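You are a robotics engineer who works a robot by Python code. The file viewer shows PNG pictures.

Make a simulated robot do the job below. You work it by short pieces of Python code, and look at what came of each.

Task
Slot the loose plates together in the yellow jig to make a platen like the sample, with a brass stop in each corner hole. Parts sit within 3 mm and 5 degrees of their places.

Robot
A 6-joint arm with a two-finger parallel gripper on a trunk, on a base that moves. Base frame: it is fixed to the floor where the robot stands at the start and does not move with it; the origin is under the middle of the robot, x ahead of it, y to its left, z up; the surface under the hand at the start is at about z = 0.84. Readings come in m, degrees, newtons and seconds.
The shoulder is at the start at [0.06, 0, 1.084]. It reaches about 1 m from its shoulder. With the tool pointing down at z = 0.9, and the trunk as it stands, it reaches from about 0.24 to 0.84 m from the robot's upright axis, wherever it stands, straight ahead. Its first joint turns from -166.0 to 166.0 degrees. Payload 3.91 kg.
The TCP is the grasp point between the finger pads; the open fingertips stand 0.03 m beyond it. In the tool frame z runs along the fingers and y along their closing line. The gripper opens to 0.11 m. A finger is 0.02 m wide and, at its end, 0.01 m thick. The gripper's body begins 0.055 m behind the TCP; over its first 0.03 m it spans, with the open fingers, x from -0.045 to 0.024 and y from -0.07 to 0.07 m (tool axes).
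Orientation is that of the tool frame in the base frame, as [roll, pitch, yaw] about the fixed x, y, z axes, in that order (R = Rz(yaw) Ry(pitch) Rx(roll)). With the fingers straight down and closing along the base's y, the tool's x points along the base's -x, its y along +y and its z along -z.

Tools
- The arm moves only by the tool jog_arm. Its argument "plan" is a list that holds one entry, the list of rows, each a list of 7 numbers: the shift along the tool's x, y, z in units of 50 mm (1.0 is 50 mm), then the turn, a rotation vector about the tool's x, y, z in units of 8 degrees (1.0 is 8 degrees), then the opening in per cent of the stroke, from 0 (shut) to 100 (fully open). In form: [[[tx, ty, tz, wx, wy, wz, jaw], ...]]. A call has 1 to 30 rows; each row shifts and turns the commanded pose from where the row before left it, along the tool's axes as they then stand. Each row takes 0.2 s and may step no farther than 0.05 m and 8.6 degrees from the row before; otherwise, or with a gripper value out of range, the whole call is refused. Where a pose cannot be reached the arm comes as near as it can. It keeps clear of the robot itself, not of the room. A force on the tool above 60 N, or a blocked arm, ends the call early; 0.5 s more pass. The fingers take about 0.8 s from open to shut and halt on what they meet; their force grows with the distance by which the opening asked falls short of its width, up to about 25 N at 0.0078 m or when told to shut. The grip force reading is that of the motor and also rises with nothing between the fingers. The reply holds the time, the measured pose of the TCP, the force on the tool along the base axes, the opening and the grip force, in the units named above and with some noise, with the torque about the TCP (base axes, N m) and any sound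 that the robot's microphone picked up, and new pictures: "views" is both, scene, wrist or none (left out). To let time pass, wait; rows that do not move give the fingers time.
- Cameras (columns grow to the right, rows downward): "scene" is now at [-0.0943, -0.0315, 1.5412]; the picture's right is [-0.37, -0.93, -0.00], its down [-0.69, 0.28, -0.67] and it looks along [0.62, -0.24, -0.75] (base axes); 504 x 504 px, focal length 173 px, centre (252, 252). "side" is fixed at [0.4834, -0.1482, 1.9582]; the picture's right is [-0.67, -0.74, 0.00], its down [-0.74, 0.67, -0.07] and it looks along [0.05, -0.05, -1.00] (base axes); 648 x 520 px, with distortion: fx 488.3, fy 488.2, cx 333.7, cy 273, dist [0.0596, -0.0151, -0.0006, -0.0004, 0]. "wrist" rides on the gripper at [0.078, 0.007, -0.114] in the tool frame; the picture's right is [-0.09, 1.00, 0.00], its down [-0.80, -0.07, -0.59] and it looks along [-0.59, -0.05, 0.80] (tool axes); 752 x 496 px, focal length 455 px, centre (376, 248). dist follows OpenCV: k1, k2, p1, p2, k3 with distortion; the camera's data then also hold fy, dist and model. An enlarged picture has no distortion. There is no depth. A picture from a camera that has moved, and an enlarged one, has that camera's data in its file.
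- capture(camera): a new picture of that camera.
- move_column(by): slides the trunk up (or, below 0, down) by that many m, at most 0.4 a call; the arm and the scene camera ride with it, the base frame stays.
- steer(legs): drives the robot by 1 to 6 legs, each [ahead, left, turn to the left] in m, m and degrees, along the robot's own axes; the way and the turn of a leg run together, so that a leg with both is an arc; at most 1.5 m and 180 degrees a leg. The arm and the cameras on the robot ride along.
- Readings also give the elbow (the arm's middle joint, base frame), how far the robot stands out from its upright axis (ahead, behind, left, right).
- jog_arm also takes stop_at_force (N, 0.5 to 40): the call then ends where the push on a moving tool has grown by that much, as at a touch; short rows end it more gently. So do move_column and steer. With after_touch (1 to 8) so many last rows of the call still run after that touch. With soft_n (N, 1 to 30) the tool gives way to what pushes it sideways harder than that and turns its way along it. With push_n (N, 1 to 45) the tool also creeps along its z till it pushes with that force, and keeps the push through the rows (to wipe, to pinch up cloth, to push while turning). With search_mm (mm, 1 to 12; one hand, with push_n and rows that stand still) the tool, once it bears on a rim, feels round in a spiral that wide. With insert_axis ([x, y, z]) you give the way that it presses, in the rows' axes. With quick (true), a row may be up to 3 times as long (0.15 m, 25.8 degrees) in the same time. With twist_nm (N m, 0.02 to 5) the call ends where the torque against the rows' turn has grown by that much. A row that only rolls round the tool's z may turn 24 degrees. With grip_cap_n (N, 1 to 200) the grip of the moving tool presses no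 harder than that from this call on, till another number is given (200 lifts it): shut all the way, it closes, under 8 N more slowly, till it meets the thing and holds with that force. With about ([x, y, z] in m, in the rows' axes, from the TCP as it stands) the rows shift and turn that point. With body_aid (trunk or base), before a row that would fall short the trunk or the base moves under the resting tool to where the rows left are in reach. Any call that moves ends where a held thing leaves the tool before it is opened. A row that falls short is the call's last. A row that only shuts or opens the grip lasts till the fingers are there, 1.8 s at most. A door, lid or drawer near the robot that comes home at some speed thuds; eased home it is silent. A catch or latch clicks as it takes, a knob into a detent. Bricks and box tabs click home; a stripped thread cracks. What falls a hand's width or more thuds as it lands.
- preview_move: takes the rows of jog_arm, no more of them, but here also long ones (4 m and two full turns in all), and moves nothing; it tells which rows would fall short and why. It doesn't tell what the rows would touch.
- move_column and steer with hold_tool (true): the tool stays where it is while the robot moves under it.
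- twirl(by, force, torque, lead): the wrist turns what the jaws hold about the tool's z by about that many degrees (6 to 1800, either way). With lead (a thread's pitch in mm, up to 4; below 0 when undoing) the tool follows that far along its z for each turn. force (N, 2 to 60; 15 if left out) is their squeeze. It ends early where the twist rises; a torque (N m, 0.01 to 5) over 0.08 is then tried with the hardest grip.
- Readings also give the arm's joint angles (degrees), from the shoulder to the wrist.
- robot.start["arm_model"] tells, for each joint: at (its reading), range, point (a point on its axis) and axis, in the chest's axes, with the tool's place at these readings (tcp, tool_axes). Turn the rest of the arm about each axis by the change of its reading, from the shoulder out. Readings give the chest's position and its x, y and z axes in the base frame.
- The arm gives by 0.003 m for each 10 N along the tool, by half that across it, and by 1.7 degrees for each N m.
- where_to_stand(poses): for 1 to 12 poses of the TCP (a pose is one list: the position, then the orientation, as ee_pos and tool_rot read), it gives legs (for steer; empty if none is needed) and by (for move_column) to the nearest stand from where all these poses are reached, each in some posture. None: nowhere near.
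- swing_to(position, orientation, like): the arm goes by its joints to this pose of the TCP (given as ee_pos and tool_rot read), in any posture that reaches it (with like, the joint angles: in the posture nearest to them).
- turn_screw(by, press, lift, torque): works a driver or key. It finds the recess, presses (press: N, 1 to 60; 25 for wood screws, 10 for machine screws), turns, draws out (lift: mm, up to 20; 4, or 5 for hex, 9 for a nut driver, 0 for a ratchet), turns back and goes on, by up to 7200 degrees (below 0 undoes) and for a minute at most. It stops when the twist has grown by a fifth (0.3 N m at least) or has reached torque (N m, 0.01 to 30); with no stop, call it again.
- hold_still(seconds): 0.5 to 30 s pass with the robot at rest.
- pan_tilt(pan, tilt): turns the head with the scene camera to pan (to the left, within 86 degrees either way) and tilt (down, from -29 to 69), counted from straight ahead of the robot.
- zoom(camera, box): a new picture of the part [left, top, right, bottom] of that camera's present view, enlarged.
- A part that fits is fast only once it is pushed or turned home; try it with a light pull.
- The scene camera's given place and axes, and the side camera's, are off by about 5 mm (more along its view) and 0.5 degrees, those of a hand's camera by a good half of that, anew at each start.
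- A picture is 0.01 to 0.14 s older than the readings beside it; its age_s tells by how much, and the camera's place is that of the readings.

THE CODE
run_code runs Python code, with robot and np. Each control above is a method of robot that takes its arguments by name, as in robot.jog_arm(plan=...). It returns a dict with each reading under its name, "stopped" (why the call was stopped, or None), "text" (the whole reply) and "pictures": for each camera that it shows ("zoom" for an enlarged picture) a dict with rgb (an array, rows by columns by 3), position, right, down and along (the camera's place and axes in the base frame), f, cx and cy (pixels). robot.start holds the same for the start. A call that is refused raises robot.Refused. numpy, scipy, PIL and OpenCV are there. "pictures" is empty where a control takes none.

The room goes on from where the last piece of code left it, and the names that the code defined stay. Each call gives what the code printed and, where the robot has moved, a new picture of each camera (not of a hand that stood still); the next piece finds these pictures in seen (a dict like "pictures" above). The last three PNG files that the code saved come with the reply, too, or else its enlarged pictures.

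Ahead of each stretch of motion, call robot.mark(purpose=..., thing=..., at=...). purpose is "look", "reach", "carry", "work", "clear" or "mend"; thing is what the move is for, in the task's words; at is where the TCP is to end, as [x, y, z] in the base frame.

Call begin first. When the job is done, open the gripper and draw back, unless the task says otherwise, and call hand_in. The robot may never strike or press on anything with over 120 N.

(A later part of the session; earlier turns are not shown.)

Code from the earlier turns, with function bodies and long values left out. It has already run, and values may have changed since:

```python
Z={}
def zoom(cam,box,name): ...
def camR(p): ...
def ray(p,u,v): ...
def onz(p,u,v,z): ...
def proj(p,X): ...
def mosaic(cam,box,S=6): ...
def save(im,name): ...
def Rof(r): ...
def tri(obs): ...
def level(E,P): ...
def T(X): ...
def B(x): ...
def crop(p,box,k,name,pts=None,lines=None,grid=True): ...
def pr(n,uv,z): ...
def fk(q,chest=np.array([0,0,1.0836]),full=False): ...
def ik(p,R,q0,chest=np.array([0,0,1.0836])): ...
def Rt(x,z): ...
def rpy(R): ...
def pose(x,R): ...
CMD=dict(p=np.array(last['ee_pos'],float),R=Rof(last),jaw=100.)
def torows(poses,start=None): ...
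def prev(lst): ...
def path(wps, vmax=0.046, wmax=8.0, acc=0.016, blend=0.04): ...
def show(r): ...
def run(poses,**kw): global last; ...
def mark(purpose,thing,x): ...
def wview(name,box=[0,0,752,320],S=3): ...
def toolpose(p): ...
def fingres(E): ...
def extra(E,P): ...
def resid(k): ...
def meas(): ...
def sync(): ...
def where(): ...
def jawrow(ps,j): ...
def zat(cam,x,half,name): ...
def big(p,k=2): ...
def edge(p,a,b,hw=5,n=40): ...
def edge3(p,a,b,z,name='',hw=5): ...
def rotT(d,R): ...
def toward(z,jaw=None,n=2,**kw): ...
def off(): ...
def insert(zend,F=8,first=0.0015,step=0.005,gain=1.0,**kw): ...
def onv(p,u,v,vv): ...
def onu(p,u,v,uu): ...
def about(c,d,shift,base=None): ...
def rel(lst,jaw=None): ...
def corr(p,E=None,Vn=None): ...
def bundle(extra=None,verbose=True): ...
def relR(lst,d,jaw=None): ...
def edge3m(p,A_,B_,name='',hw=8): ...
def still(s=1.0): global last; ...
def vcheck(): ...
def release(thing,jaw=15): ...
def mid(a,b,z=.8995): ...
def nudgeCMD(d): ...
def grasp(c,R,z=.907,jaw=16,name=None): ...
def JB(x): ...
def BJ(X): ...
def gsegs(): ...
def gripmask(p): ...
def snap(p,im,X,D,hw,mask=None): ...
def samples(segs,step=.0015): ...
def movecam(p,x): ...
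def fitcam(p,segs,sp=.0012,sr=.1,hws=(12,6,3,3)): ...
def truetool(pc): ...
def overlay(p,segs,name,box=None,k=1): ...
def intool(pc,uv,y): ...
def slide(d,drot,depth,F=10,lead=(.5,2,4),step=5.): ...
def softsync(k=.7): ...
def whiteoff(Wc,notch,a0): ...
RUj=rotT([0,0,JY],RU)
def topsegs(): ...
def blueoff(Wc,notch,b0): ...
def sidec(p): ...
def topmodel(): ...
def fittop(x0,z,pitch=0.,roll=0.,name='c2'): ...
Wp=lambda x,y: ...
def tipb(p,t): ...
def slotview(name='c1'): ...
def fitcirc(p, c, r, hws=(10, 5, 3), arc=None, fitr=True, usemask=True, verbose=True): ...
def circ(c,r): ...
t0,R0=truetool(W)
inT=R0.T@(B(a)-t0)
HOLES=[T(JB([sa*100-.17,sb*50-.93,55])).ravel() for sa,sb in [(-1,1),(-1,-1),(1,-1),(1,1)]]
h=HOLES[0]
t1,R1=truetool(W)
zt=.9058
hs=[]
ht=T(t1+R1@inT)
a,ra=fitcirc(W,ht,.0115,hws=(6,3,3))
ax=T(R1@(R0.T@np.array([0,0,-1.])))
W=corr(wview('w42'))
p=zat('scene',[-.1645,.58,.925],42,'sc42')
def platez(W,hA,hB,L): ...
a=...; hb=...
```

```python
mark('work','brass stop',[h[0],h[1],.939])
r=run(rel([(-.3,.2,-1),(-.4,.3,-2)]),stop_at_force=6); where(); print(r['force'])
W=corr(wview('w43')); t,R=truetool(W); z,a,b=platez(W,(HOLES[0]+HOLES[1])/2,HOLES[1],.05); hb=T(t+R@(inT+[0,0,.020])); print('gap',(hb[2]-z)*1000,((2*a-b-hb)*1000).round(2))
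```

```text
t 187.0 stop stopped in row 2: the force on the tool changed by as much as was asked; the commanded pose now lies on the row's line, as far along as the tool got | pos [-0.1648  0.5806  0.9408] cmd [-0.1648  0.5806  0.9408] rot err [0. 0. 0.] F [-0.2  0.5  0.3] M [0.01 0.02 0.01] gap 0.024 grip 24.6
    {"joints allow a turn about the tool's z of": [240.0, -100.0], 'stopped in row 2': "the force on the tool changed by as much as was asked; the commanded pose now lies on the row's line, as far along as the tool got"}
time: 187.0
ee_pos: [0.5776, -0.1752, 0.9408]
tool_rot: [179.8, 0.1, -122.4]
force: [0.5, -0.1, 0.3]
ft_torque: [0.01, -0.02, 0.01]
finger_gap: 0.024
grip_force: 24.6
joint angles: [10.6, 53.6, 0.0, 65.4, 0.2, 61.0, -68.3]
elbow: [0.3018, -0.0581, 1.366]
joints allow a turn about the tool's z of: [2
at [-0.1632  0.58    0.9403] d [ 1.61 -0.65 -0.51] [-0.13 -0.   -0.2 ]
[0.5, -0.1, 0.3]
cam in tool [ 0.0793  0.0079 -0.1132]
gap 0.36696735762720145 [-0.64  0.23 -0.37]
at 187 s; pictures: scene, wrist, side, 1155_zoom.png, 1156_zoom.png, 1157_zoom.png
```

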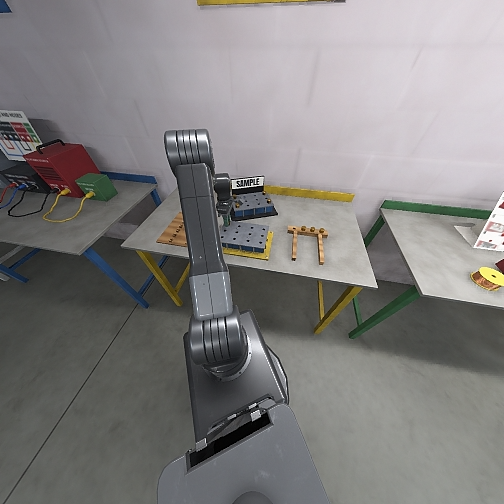

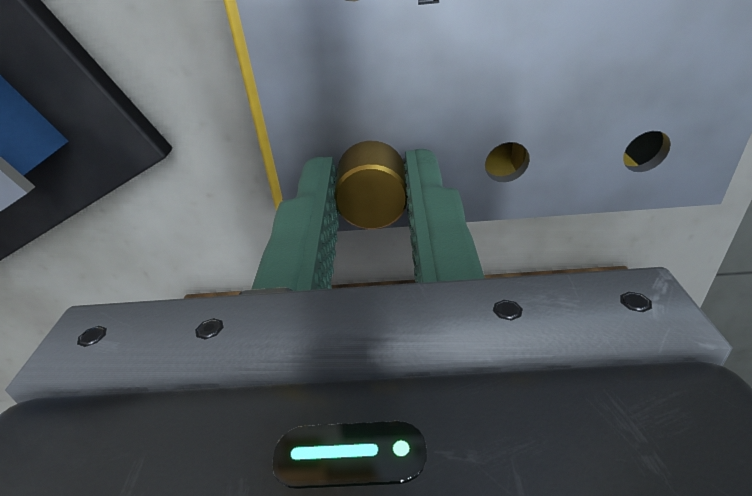

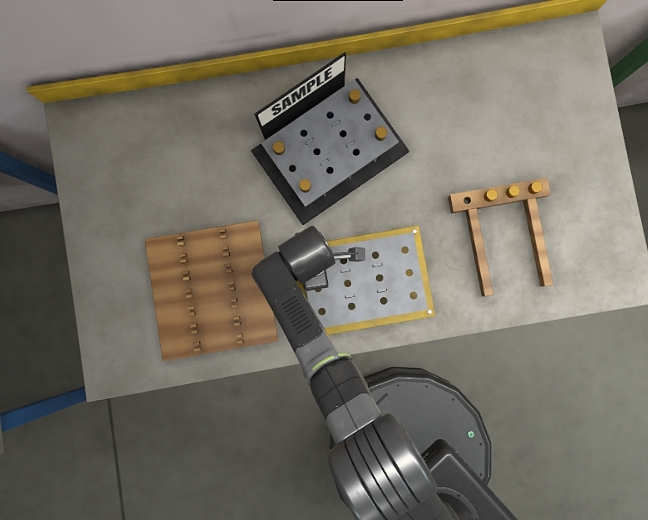

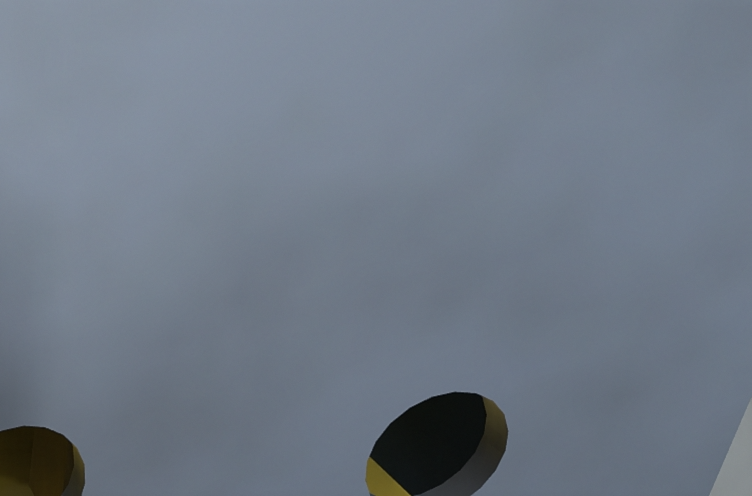

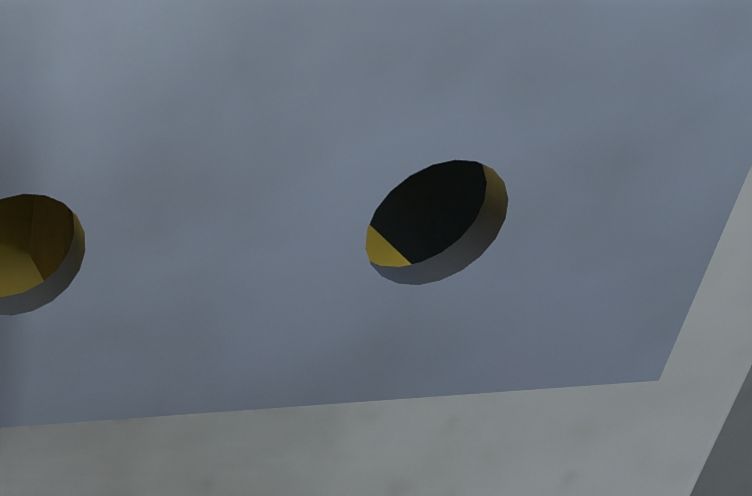

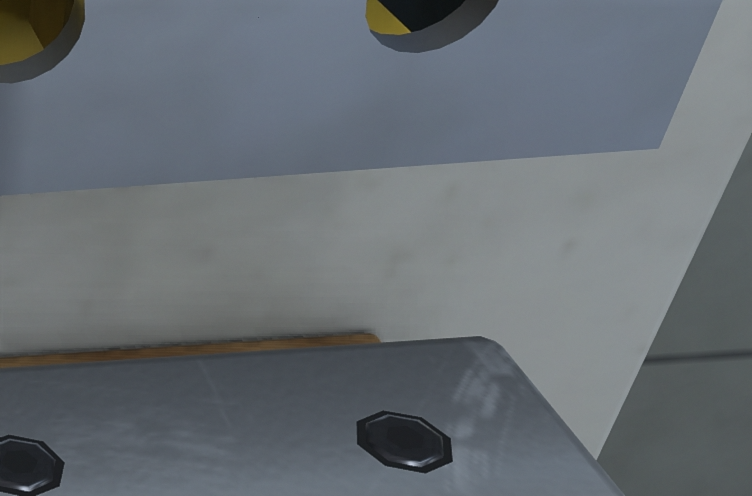

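```python
def nextstop(u,v=.6718):
    p0=T(CMD['p']); mark('clear','brass stop',[p0[0],p0[1],.975])
    run(rel([(0,0,0)],34))
    mark('reach','brass stop',[u,v,.899])
    r=run(path([([p0[0],p0[1],.985],RUj,34),([u,v,.965],RUj,34),([u,v,.899],RUj,34)],acc=.012,blend=.035)); where()
    return r
r=nextstop(.2506)
W=corr(wview('w44')); t,R=truetool(W); a,ra=fitcirc(W,[.2505,.671,.885],.0115,hws=(12,5,3)); print(R.T@(B(a)-t)*1000)
overlay(W,[circ(a,ra)],'a',box=(700,0,1600,900))
save(big(zat('scene',[-.09,.55,.91],42,'sc44')),'c')
```

```text
t 187.8 stop None | pos [-0.1646  0.5808  0.941 ] cmd [-0.1648  0.5806  0.9408] rot err [0. 0. 0.] F [-0.3  0.3 -0.5] M [ 0.01 -0.04 -0.04] gap 0.0379 grip 0.1
    {'mean force': [0.09, 0.04, 0.15], "joints allow a turn about the tool's z of": [240.0, -100.0]}
t 192.0 stop None | pos [0.2517 0.6679 0.9019] cmd [0.2506 0.6718 0.899 ] rot err [ 0.1  -0.   -0.34] F [-0.2 -0.7  0.2] M [-0.02  0.01  0.02] gap 0.0379 grip 0.0
    {"joints allow a turn about the tool's z of": [270.0, -60.0]}
at [0.2497 0.6697 0.9015] d [-0.95 -2.1   2.5 ] [ 0.13 -0.01 -0.36]
cam in tool [ 0.0756  0.0055 -0.1133]
circle [250.65 672.34  11.57] n 78 med 0.51
[ 0.984  -2.6114 16.5082]
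at 192 s; pictures: scene, wrist, side, a.png, c.png
```

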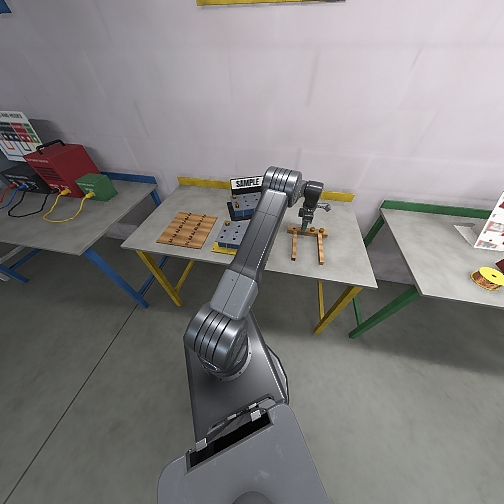

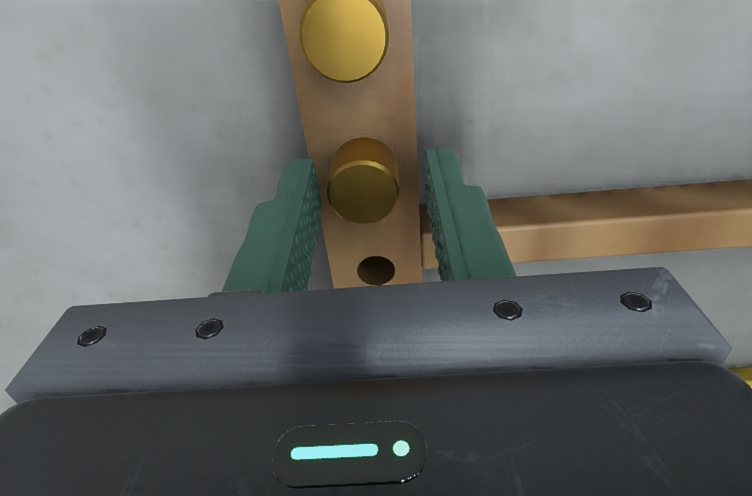

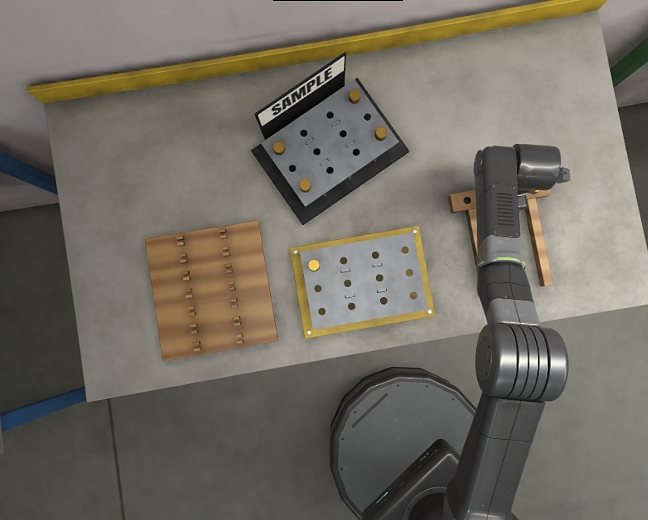

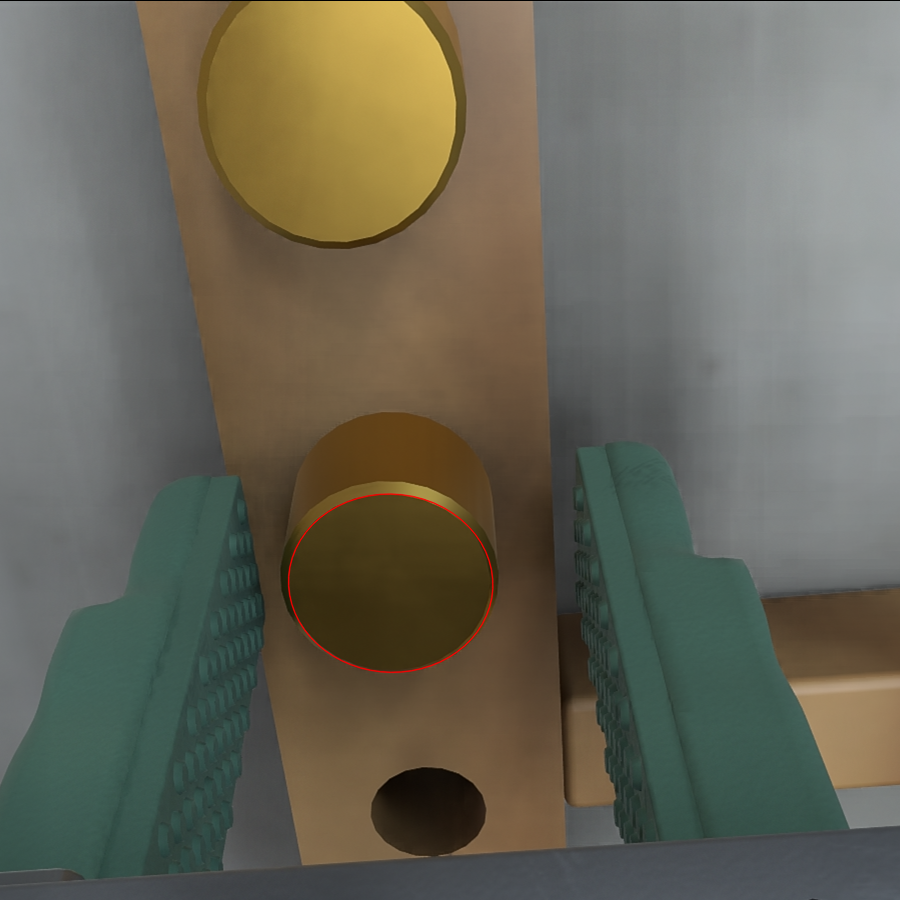

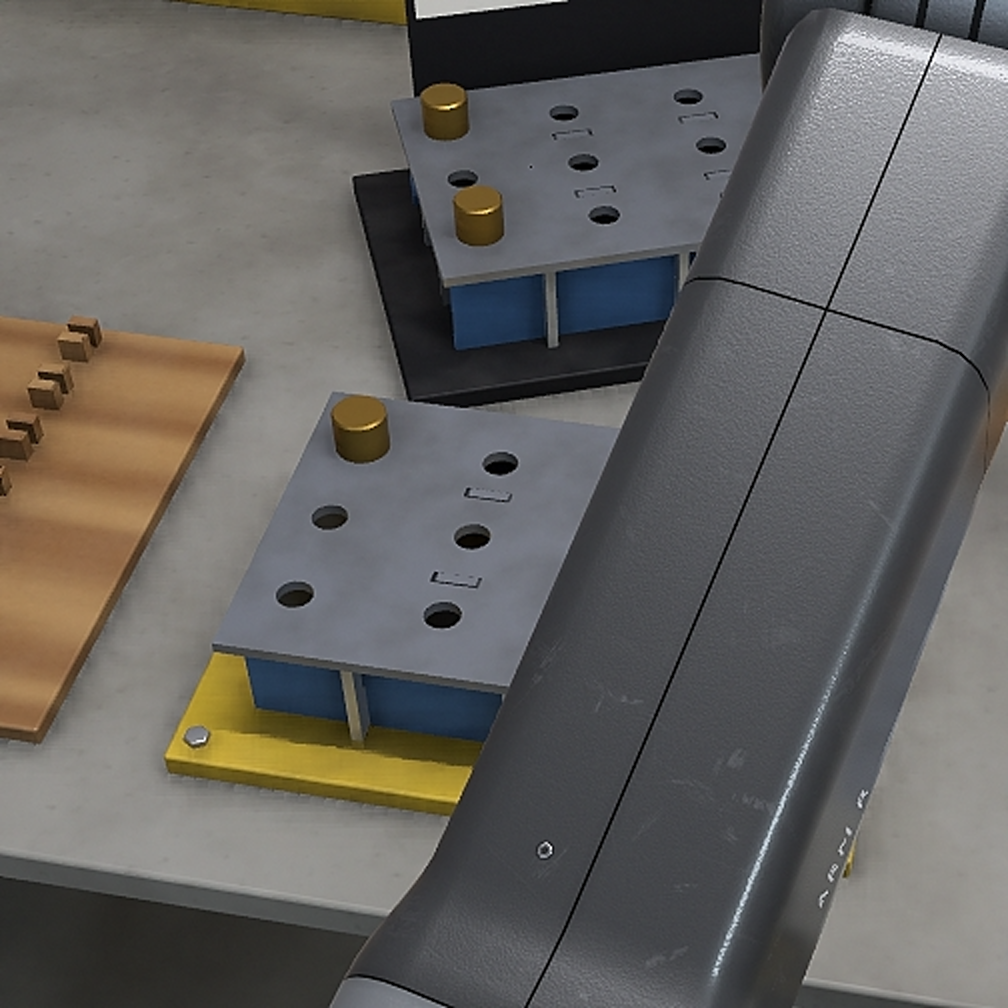

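```python
def grabstop(d,nm):
    global W,t0,R0,inT
    r=run(jawrow(rel([d]),0)); where(); assert .022<r['finger_gap']<.026
    W=corr(wview(nm)); t0,R0=truetool(W); tt=T(t0)
    a,ra=fitcirc(W,[tt[0]+.0005,tt[1],.885],.0115,hws=(10,4,3))
    b,rb=fitcirc(W,[a[0],a[1],.865],.0125,hws=(8,4,3),arc=(-60,60),fitr=False)
    inT=R0.T@(B(a)-t0); print('head top in tool',inT*1000)
    overlay(W,[circ(a,ra),circ(b,.0125)],'a',box=(700,100,1600,900))
grabstop((.5,2.2,-2.3),'w45')
```

```text
t 192.9 stop None | pos [0.252  0.6717 0.8984] cmd [0.2511 0.674  0.8967] rot err [ 0.1  -0.   -0.34] F [ 0.2 -0.9  0.5] M [-0.04  0.02  0.  ] gap 0.0242 grip 24.8
    {"joints allow a turn about the tool's z of": [270.0, -60.0]}
at [0.2521 0.6703 0.9001] d [ 1.02 -3.67  3.38] [-0.09 -0.08 -0.41]
cam in tool [ 0.0776  0.0083 -0.1155]
circle [251.93 670.35  12.32] n 69 med 0.32
circle [251.27 670.45  12.5 ] n 60 med 0.22
head top in tool [-0.2177 -0.0419 15.075 ]
at 193 s; pictures: scene, wrist, side, a.png
```

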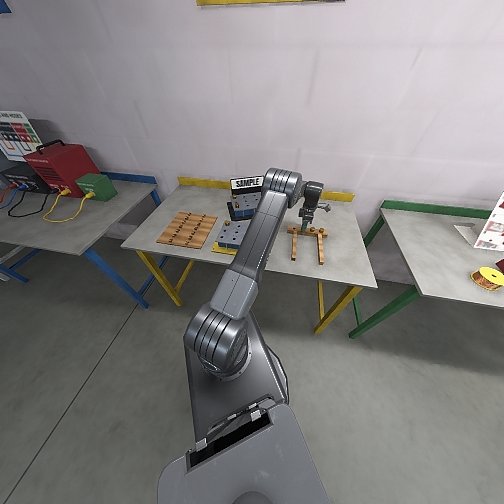

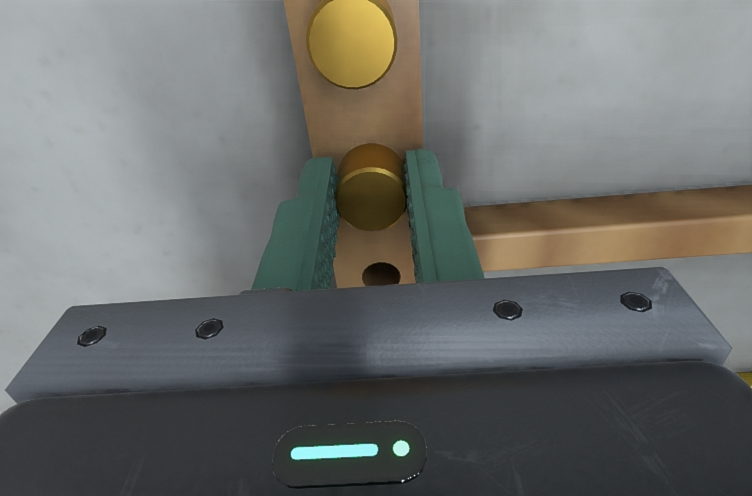

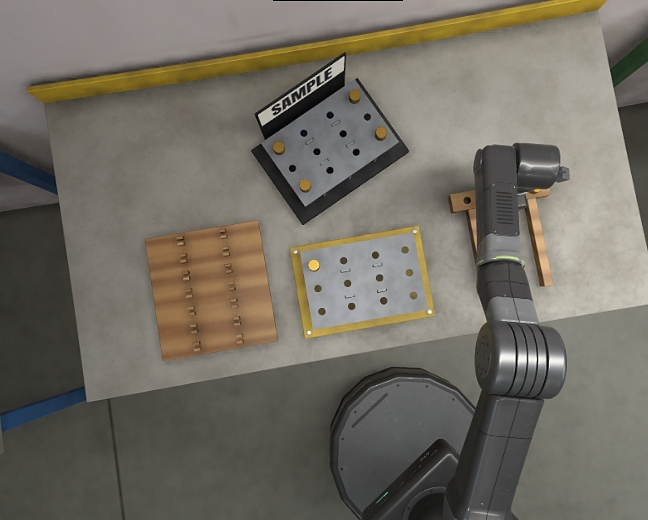

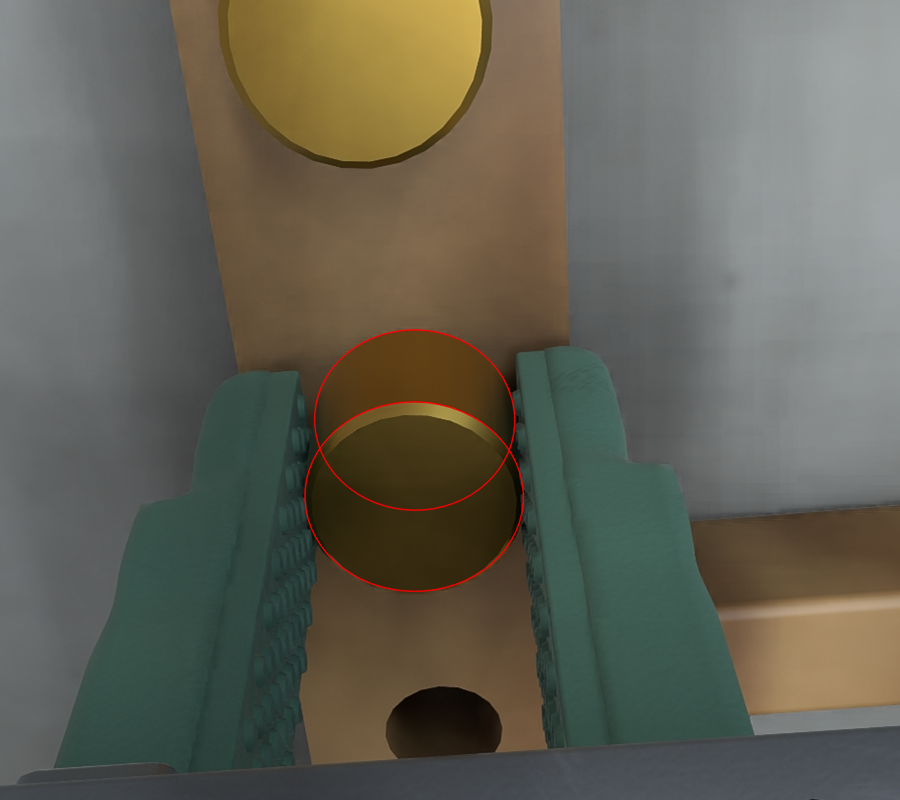

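```python
def headbottom():
    global inB,axT
    tt=T(t0); b,rb=fitcirc(W,[tt[0],tt[1],.865],.0125,hws=(14,6,3),arc=(-60,60),fitr=False)
    inB=R0.T@(B(b)-t0); axT=R0.T@np.array([0,0,-1.]); print('head bottom in tool',inB*1000)
def carry(i,nm,zc=.98):
    global W,h
    h=HOLES[i]; p0=T(CMD['p']); off=T(RUj@inB); g=h-off
    mark('carry','brass stop',g)
    r=run(path([([p0[0],p0[1],zc-.005],RUj,0),([g[0],g[1],zc+.005],RUj,0),([g[0],g[1],g[2]+.026],RUj,0)],acc=.012,blend=.035)); where()
    W=corr(wview(nm))
def holeoff(i,show=True):
    j={0:1,1:0,2:3,3:2}[i]; t,R=truetool(W)
    z,a,b=platez(W,(HOLES[i]+HOLES[j])/2,HOLES[j],.05); hole=2*a-b
    hb=T(t+R@inB); hb2,_=fitcirc(W,hb,.0125,hws=(8,4,3),arc=(-60,60),fitr=False,verbose=False)
    print('plate z %.4f'%z,'hole-head',((hole-hb)*1000).round(2),'slip',((hb2-hb)*1000).round(2),'axis',T(R@axT))
    if show: overlay(W,[circ(hole,.00807),circ(a,.00807),circ(b,.00807),circ(hb,.0125)],'a',box=(200,200,2056,800))
    return (hole-hb)*1000
headbottom(); carry(1,'w46'); d=holeoff(1)
```

```text
circle [251.27 670.45  12.5 ] n 60 med 0.23
head bottom in tool [-0.9035 -0.1668 35.0739]
t 197.3 stop None | pos [-0.1652  0.4758  0.966 ] cmd [-0.1635  0.4801  0.9669] rot err [ 0.2  -0.1  -0.34] F [-1.2 -0.2 -0.7] M [ 0.01  0.04 -0.01] gap 0.0239 grip 24.9
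    {"joints allow a turn about the tool's z of": [230.0, -110.0]}
at [-0.1656  0.4772  0.9653] d [-2.04 -2.88 -1.57] [-0.04 -0.07 -0.4 ]
cam in tool [ 0.0774  0.0054 -0.113 ]
plate z 0.8837 hole-head [-10.28  11.57 -46.53] slip [ 0.04 -0.02  0.  ] axis [-0.0003  0.0009 -1.    ]
at 197 s; pictures: scene, wrist, side, a.png
```

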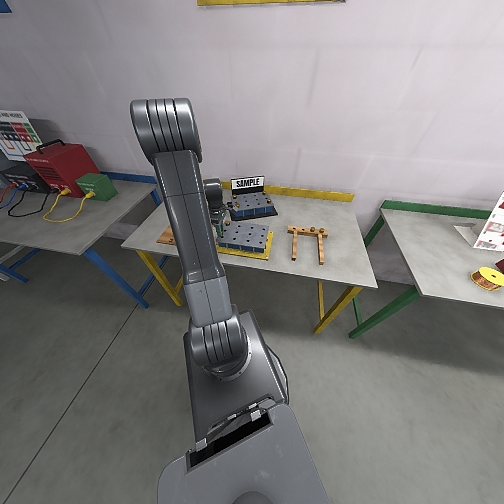

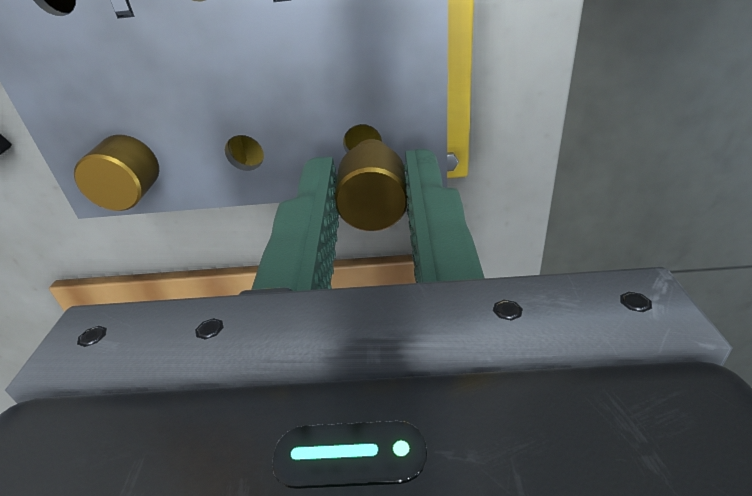

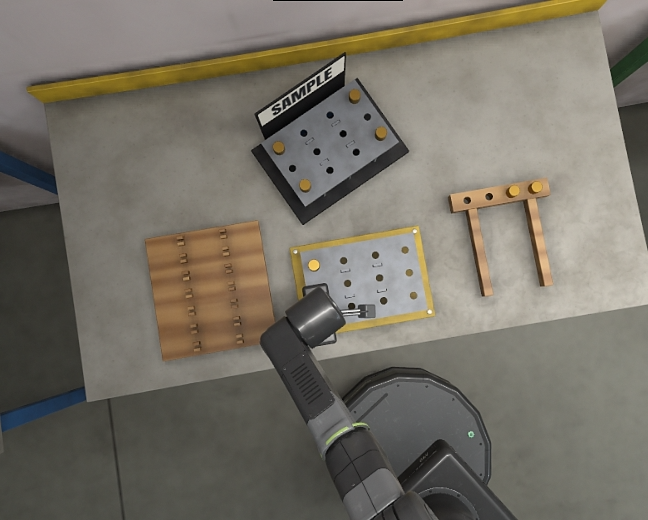

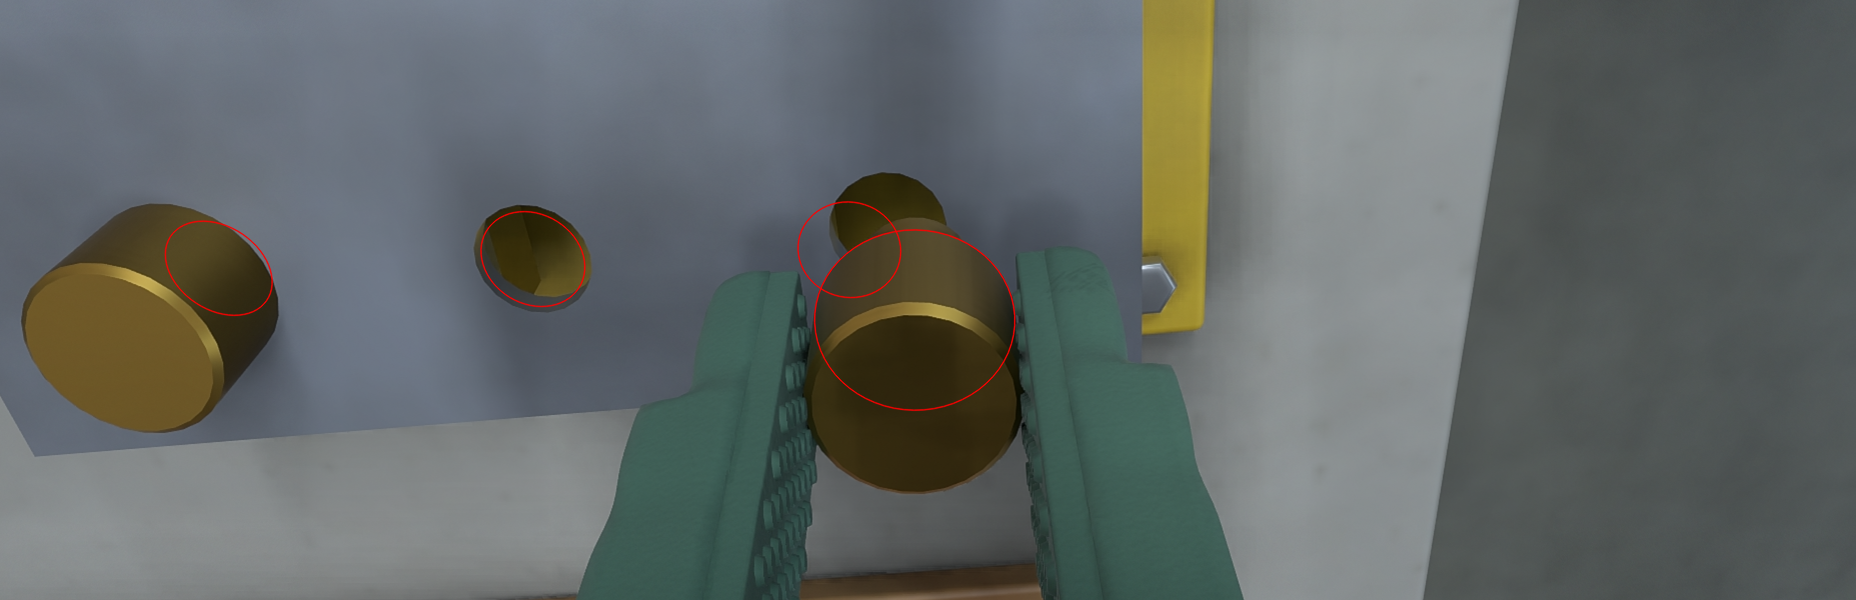

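```python
def holeoff(i,show=True,arc=True):
    j={0:1,1:0,2:3,3:2}[i]; t,R=truetool(W); mid=(HOLES[i]+HOLES[j])/2
    a,ra=fitcirc(W,mid,.00807,hws=(20,8,3),fitr=False,verbose=False); a,ra=fitcirc(W,a,.00807,hws=(4,3))
    hole=a+HOLES[i]-mid
    if arc:
        hole,_=fitcirc(W,hole,ra,hws=(6,3,3),arc=(-70,70),fitr=False); print('spacing',np.linalg.norm(hole-a))
    hb=T(t+R@inB); hb2,_=fitcirc(W,hb,.0125,hws=(8,4,3),arc=(-60,60),fitr=False,verbose=False)
    print('hole-head',((hole-hb)*1000).round(2),'slip',((hb2-hb)*1000).round(2),'axis',T(R@axT))
    if show: overlay(W,[circ(hole,ra),circ(a,ra),circ(hb,.0125)],'a',box=(200,200,2056,800))
    return (hole-hb)*1000
d=holeoff(1)
```

```text
circle [-164.18  531.12    8.1 ] n 90 med 0.03
circle [-164.14  481.01    8.1 ] n 60 med 0.23
spacing 0.05011263032915268
hole-head [  2.28   3.65 -24.43] slip [ 0.04 -0.02  0.  ] axis [-0.0003  0.0009 -1.    ]
at 197 s; pictures: a.png
```

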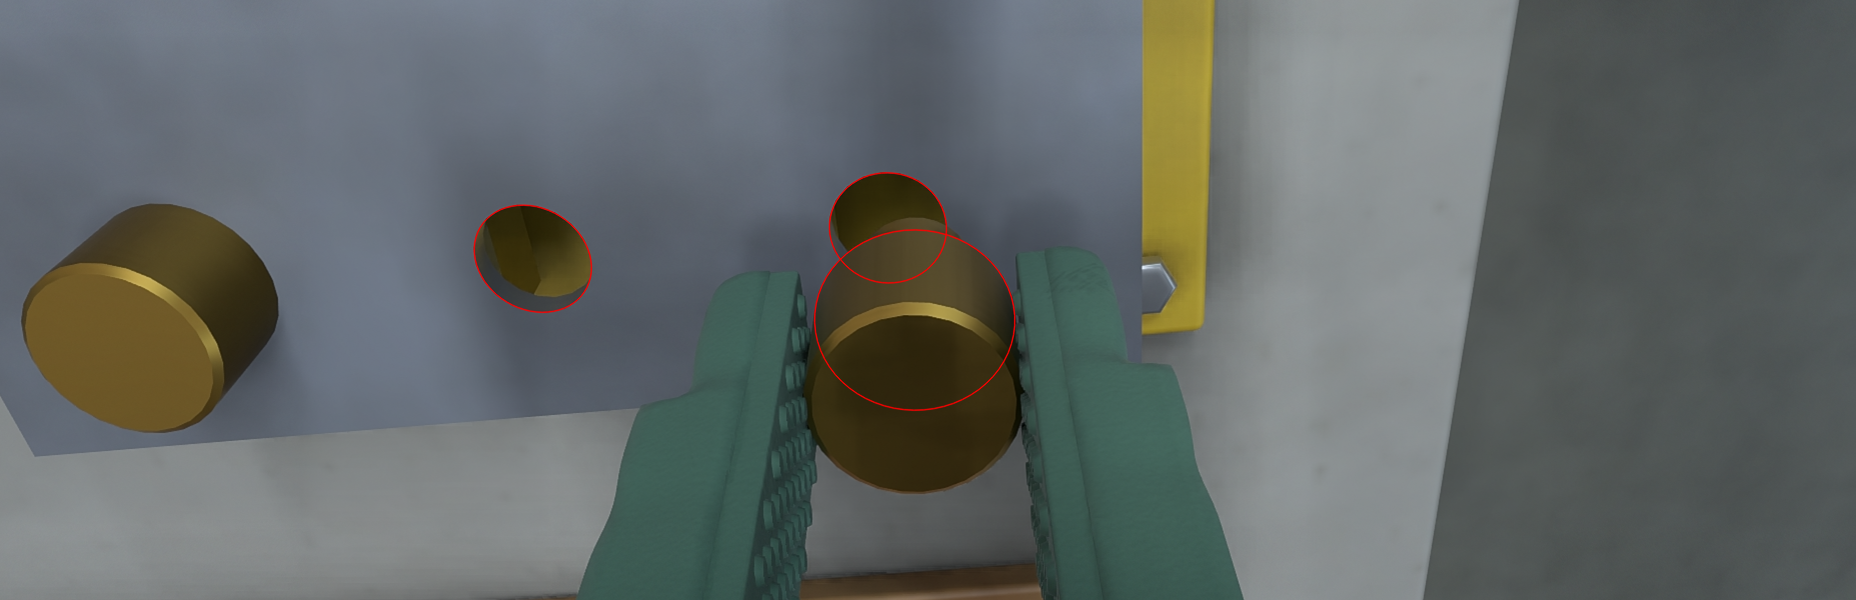

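```python
r=run(rel([(d[0]*.5,d[1]*.6,-2),(d[0]*.65,d[1]*.85,-5)])); W=corr(wview('w47')); d=holeoff(1)
```

```text
t 198.0 stop None | pos [-0.1644  0.4812  0.9619] cmd [-0.162   0.4832  0.9619] rot err [ 0.2  -0.1  -0.34] F [-0.8 -0.5 -0.6] M [-0.03  0.01 -0.01] gap 0.0239 grip 24.9
    {"joints allow a turn about the tool's z of": [230.0, -110.0]}
cam in tool [ 0.0767  0.0083 -0.1132]
circle [-165.8   530.07    8.14] n 90 med 0.06
circle [-165.69  479.73    8.14] n 60 med 0.24
spacing 0.05033604092972424
hole-head [  0.76  -0.21 -20.61] slip [ 0.05 -0.02  0.  ] axis [-0.0012  0.0023 -1.    ]
at 198 s; pictures: scene, wrist, side, a.png
```

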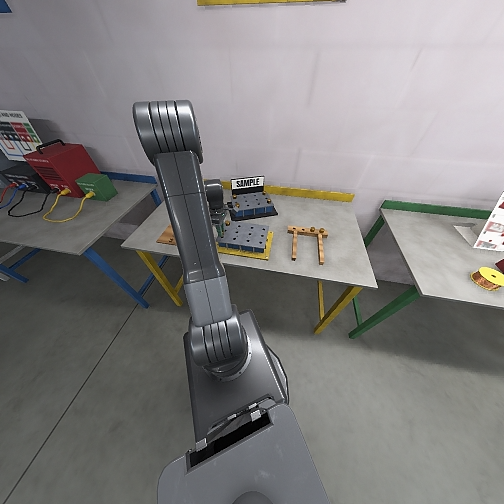

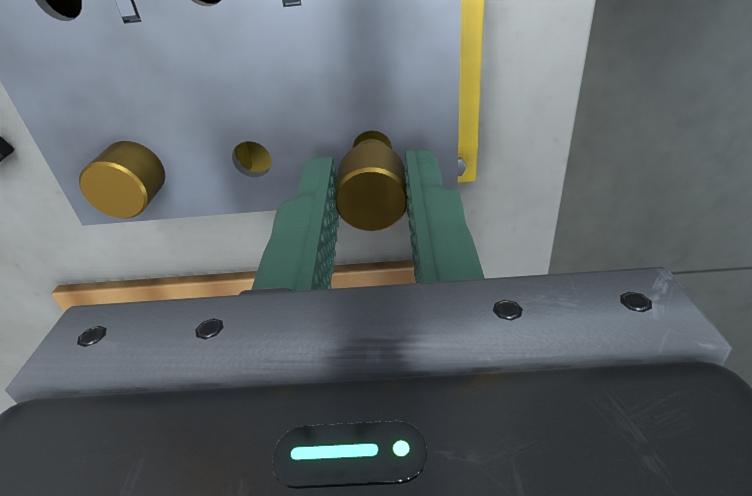

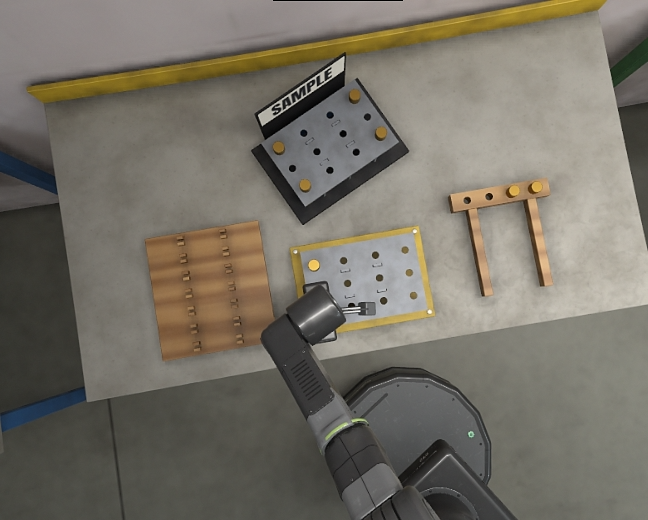

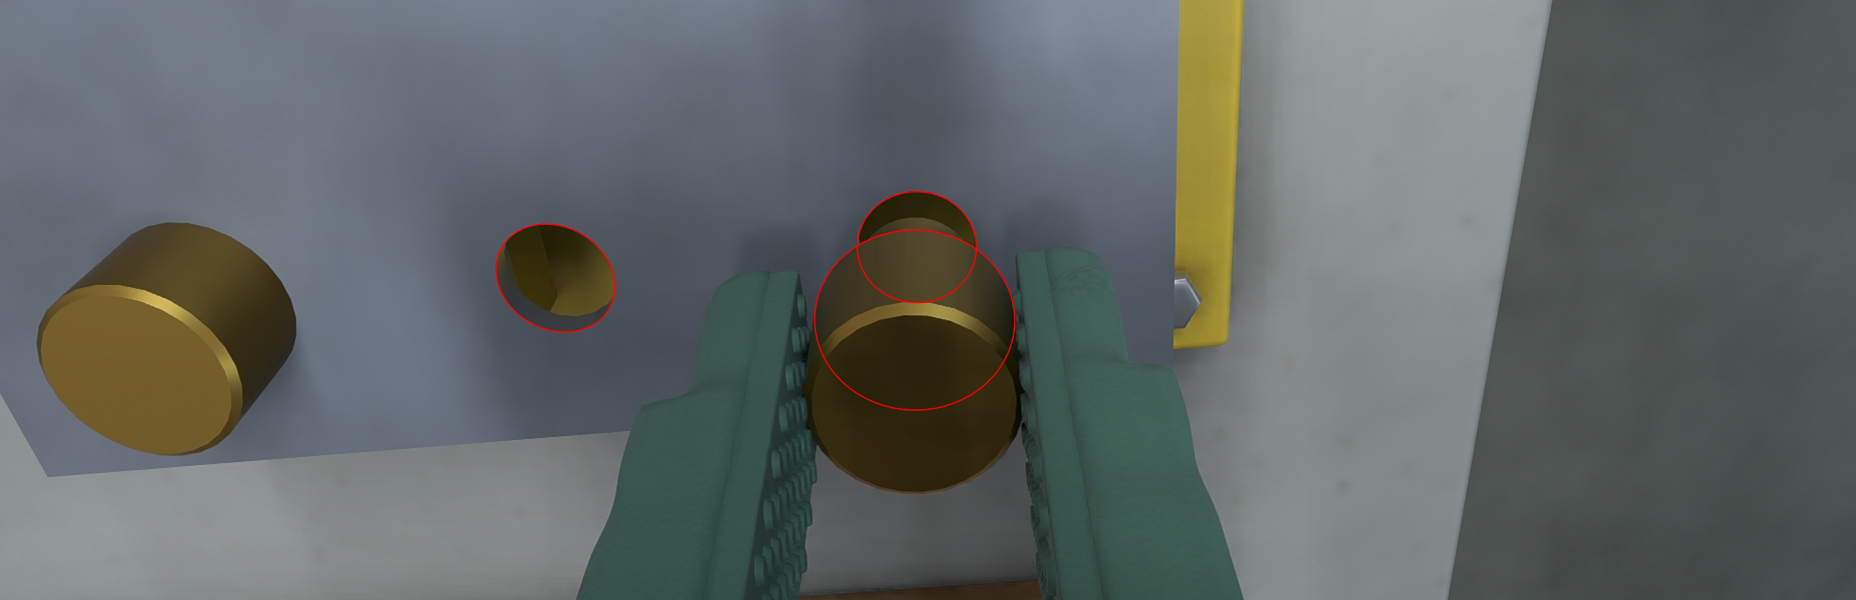

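```python
r=slide([0.7,-0.2],[0,0,0],25,F=7,lead=(1,4))
W=corr(wview('w48')); d=holeoff(1,arc=False)
```

```text
t 199.5 stop stopped in row 5: the force on the tool changed by as much as was asked; the commanded pose now lies on the row's line, as far along as the tool got | pos [-0.1629  0.4813  0.9552] cmd [-0.1629  0.4813  0.9552] rot err [0. 0. 0.] F [-0.9 -3.3  1.8] M [-0.1   0.03 -0.02] gap 0.0239 grip 25.1
    {"joints allow a turn about the tool's z of": [230.0, -110.0], 'stopped in row 5': "the force on the tool changed by as much as was asked; the commanded pose now lies on the row's line, as far along as the tool got"}
time: 199.5
ee_pos: [0.493, -0.1231, 0.9552]
tool_rot: [180.0, 0.0, -123.0]
force: [-2.3, 2.5, 1.8]
ft_torque: [0.08, 0.07, -0.02]
finger_gap: 0.0239
grip_force: 25.1
joint angles: [6.7, 43.0, 0.0, 84.3, 0.1, 52.8, -63.8]
elbow: [0.2473, -0.0307, 1.4174]
joints allow a turn about the tool's z of: [2
at [-0.162   0.4827  0.9552] d [ 0.46  0.69 -0.  ] [0. 0. 0.]
cam in tool [ 0.0786  0.0056 -0.1137]
circle [-163.41  531.94    8.11] n 90 med 0.13
hole-head [ -0.46  -0.8  -14.32] slip [ 0.04 -0.02  0.  ] axis [-0.0017 -0.0023 -1.    ]
at 199 s; pictures: scene, wrist, side, a.png
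```

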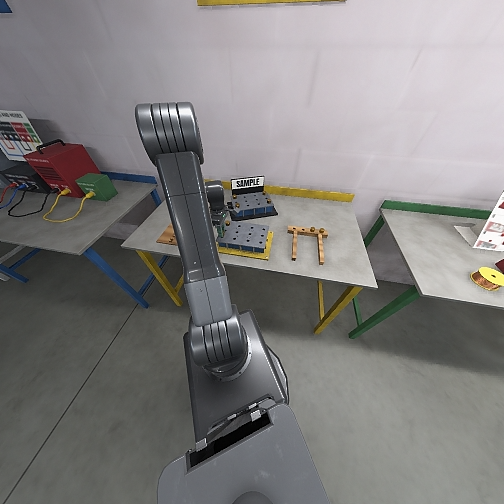

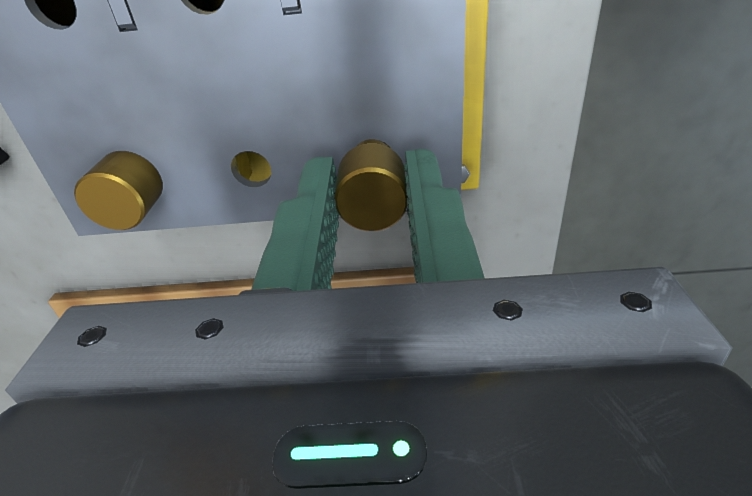

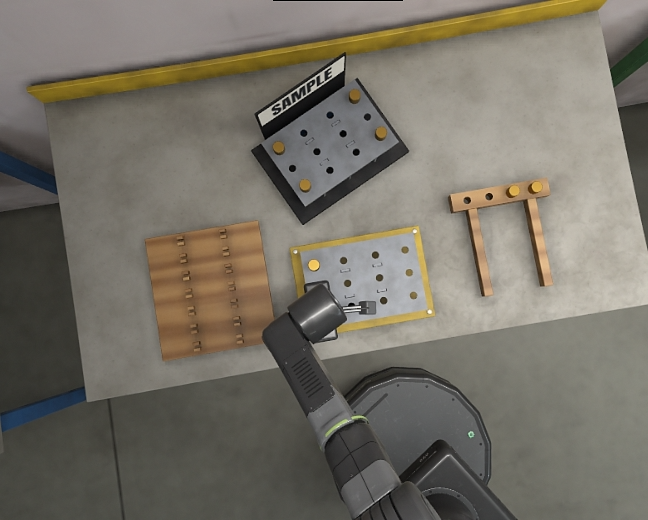

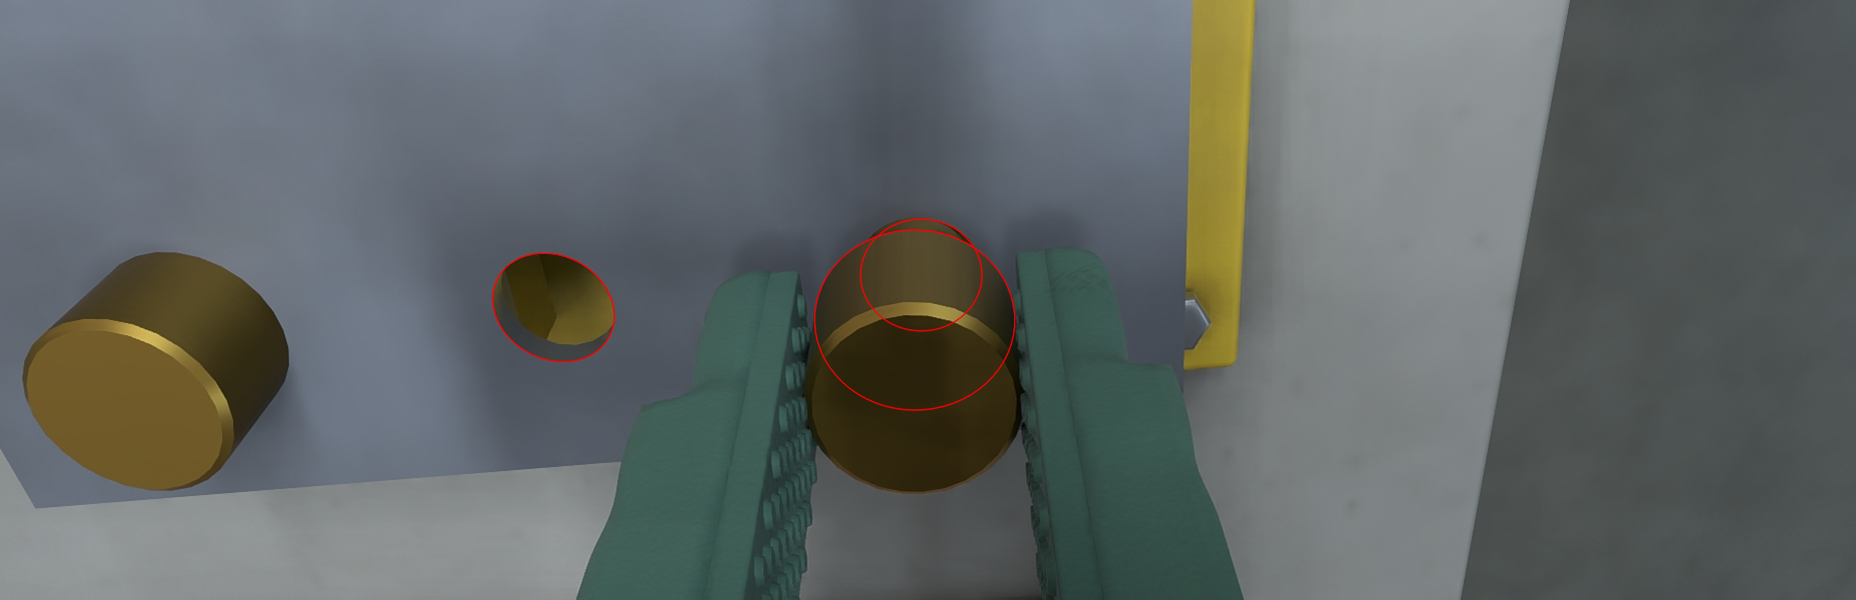

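```python
CMD.update(p=B(np.array([-.1613,.4830,.9552])),R=RUj)
def down(d,depth,F=7,lead=(0,2,5)):
    p0=T(CMD['p']); R=CMD['R']
    zs=list(lead)+list(np.linspace(lead[-1],depth,int(np.ceil((depth-lead[-1])/5))+1)[1:])
    r=run(rel([(d[0],d[1],-z) for z in zs]),stop_at_force=F)
    if r['stopped']: CMD.update(p=B(np.array([p0[0]+d[0]/1000,p0[1]+d[1]/1000,r['ee_pos'][2]])),R=R)
    where(); return r
r=down([-.5,-1.4],19)
W=corr(wview('w49')); d=holeoff(1,arc=False)
```

```text
t 201.4 stop stopped in row 6: the force on the tool changed by as much as was asked; the commanded pose now lies on the row's line, as far along as the tool got | pos [-0.163   0.4821  0.9406] cmd [-0.163   0.4821  0.9406] rot err [0. 0. 0.] F [-2.8 -1.7 -0.9] M [-0.06  0.07  0.  ] gap 0.0239 grip 25.2
    {"joints allow a turn about the tool's z of": [230.0, -110.0], 'stopped in row 6': "the force on the tool changed by as much as was asked; the commanded pose now lies on the row's line, as far along as the tool got"}
time: 201.4
ee_pos: [0.4937, -0.1234, 0.9406]
tool_rot: [-179.8, 0.1, -123.0]
force: [0.1, 3.3, -0.9]
ft_torque: [0.09, 0.01, 0.0]
finger_gap: 0.0239
grip_force: 25.2
joint angles: [6.6, 44.2, 0.0, 85.1, 0.1, 50.5, -63.7]
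elbow: [0.2545, -0.0285, 1.4101]
joints allow a turn about the tool's z of: [2
at [-0.1636  0.4804  0.9397] d [-1.84 -1.19 -0.9 ] [ 0.02  0.07 -0.4 ]
cam in tool [ 0.0771  0.0086 -0.1129]
circle [-164.54  530.12    8.09] n 90 med 0.21
hole-head [ 0.1  -0.47  1.17] slip [ 0.01 -0.02  0.  ] axis [-0.0027  0.0019 -1.    ]
at 201 s; pictures: scene, wrist, side, a.png
```

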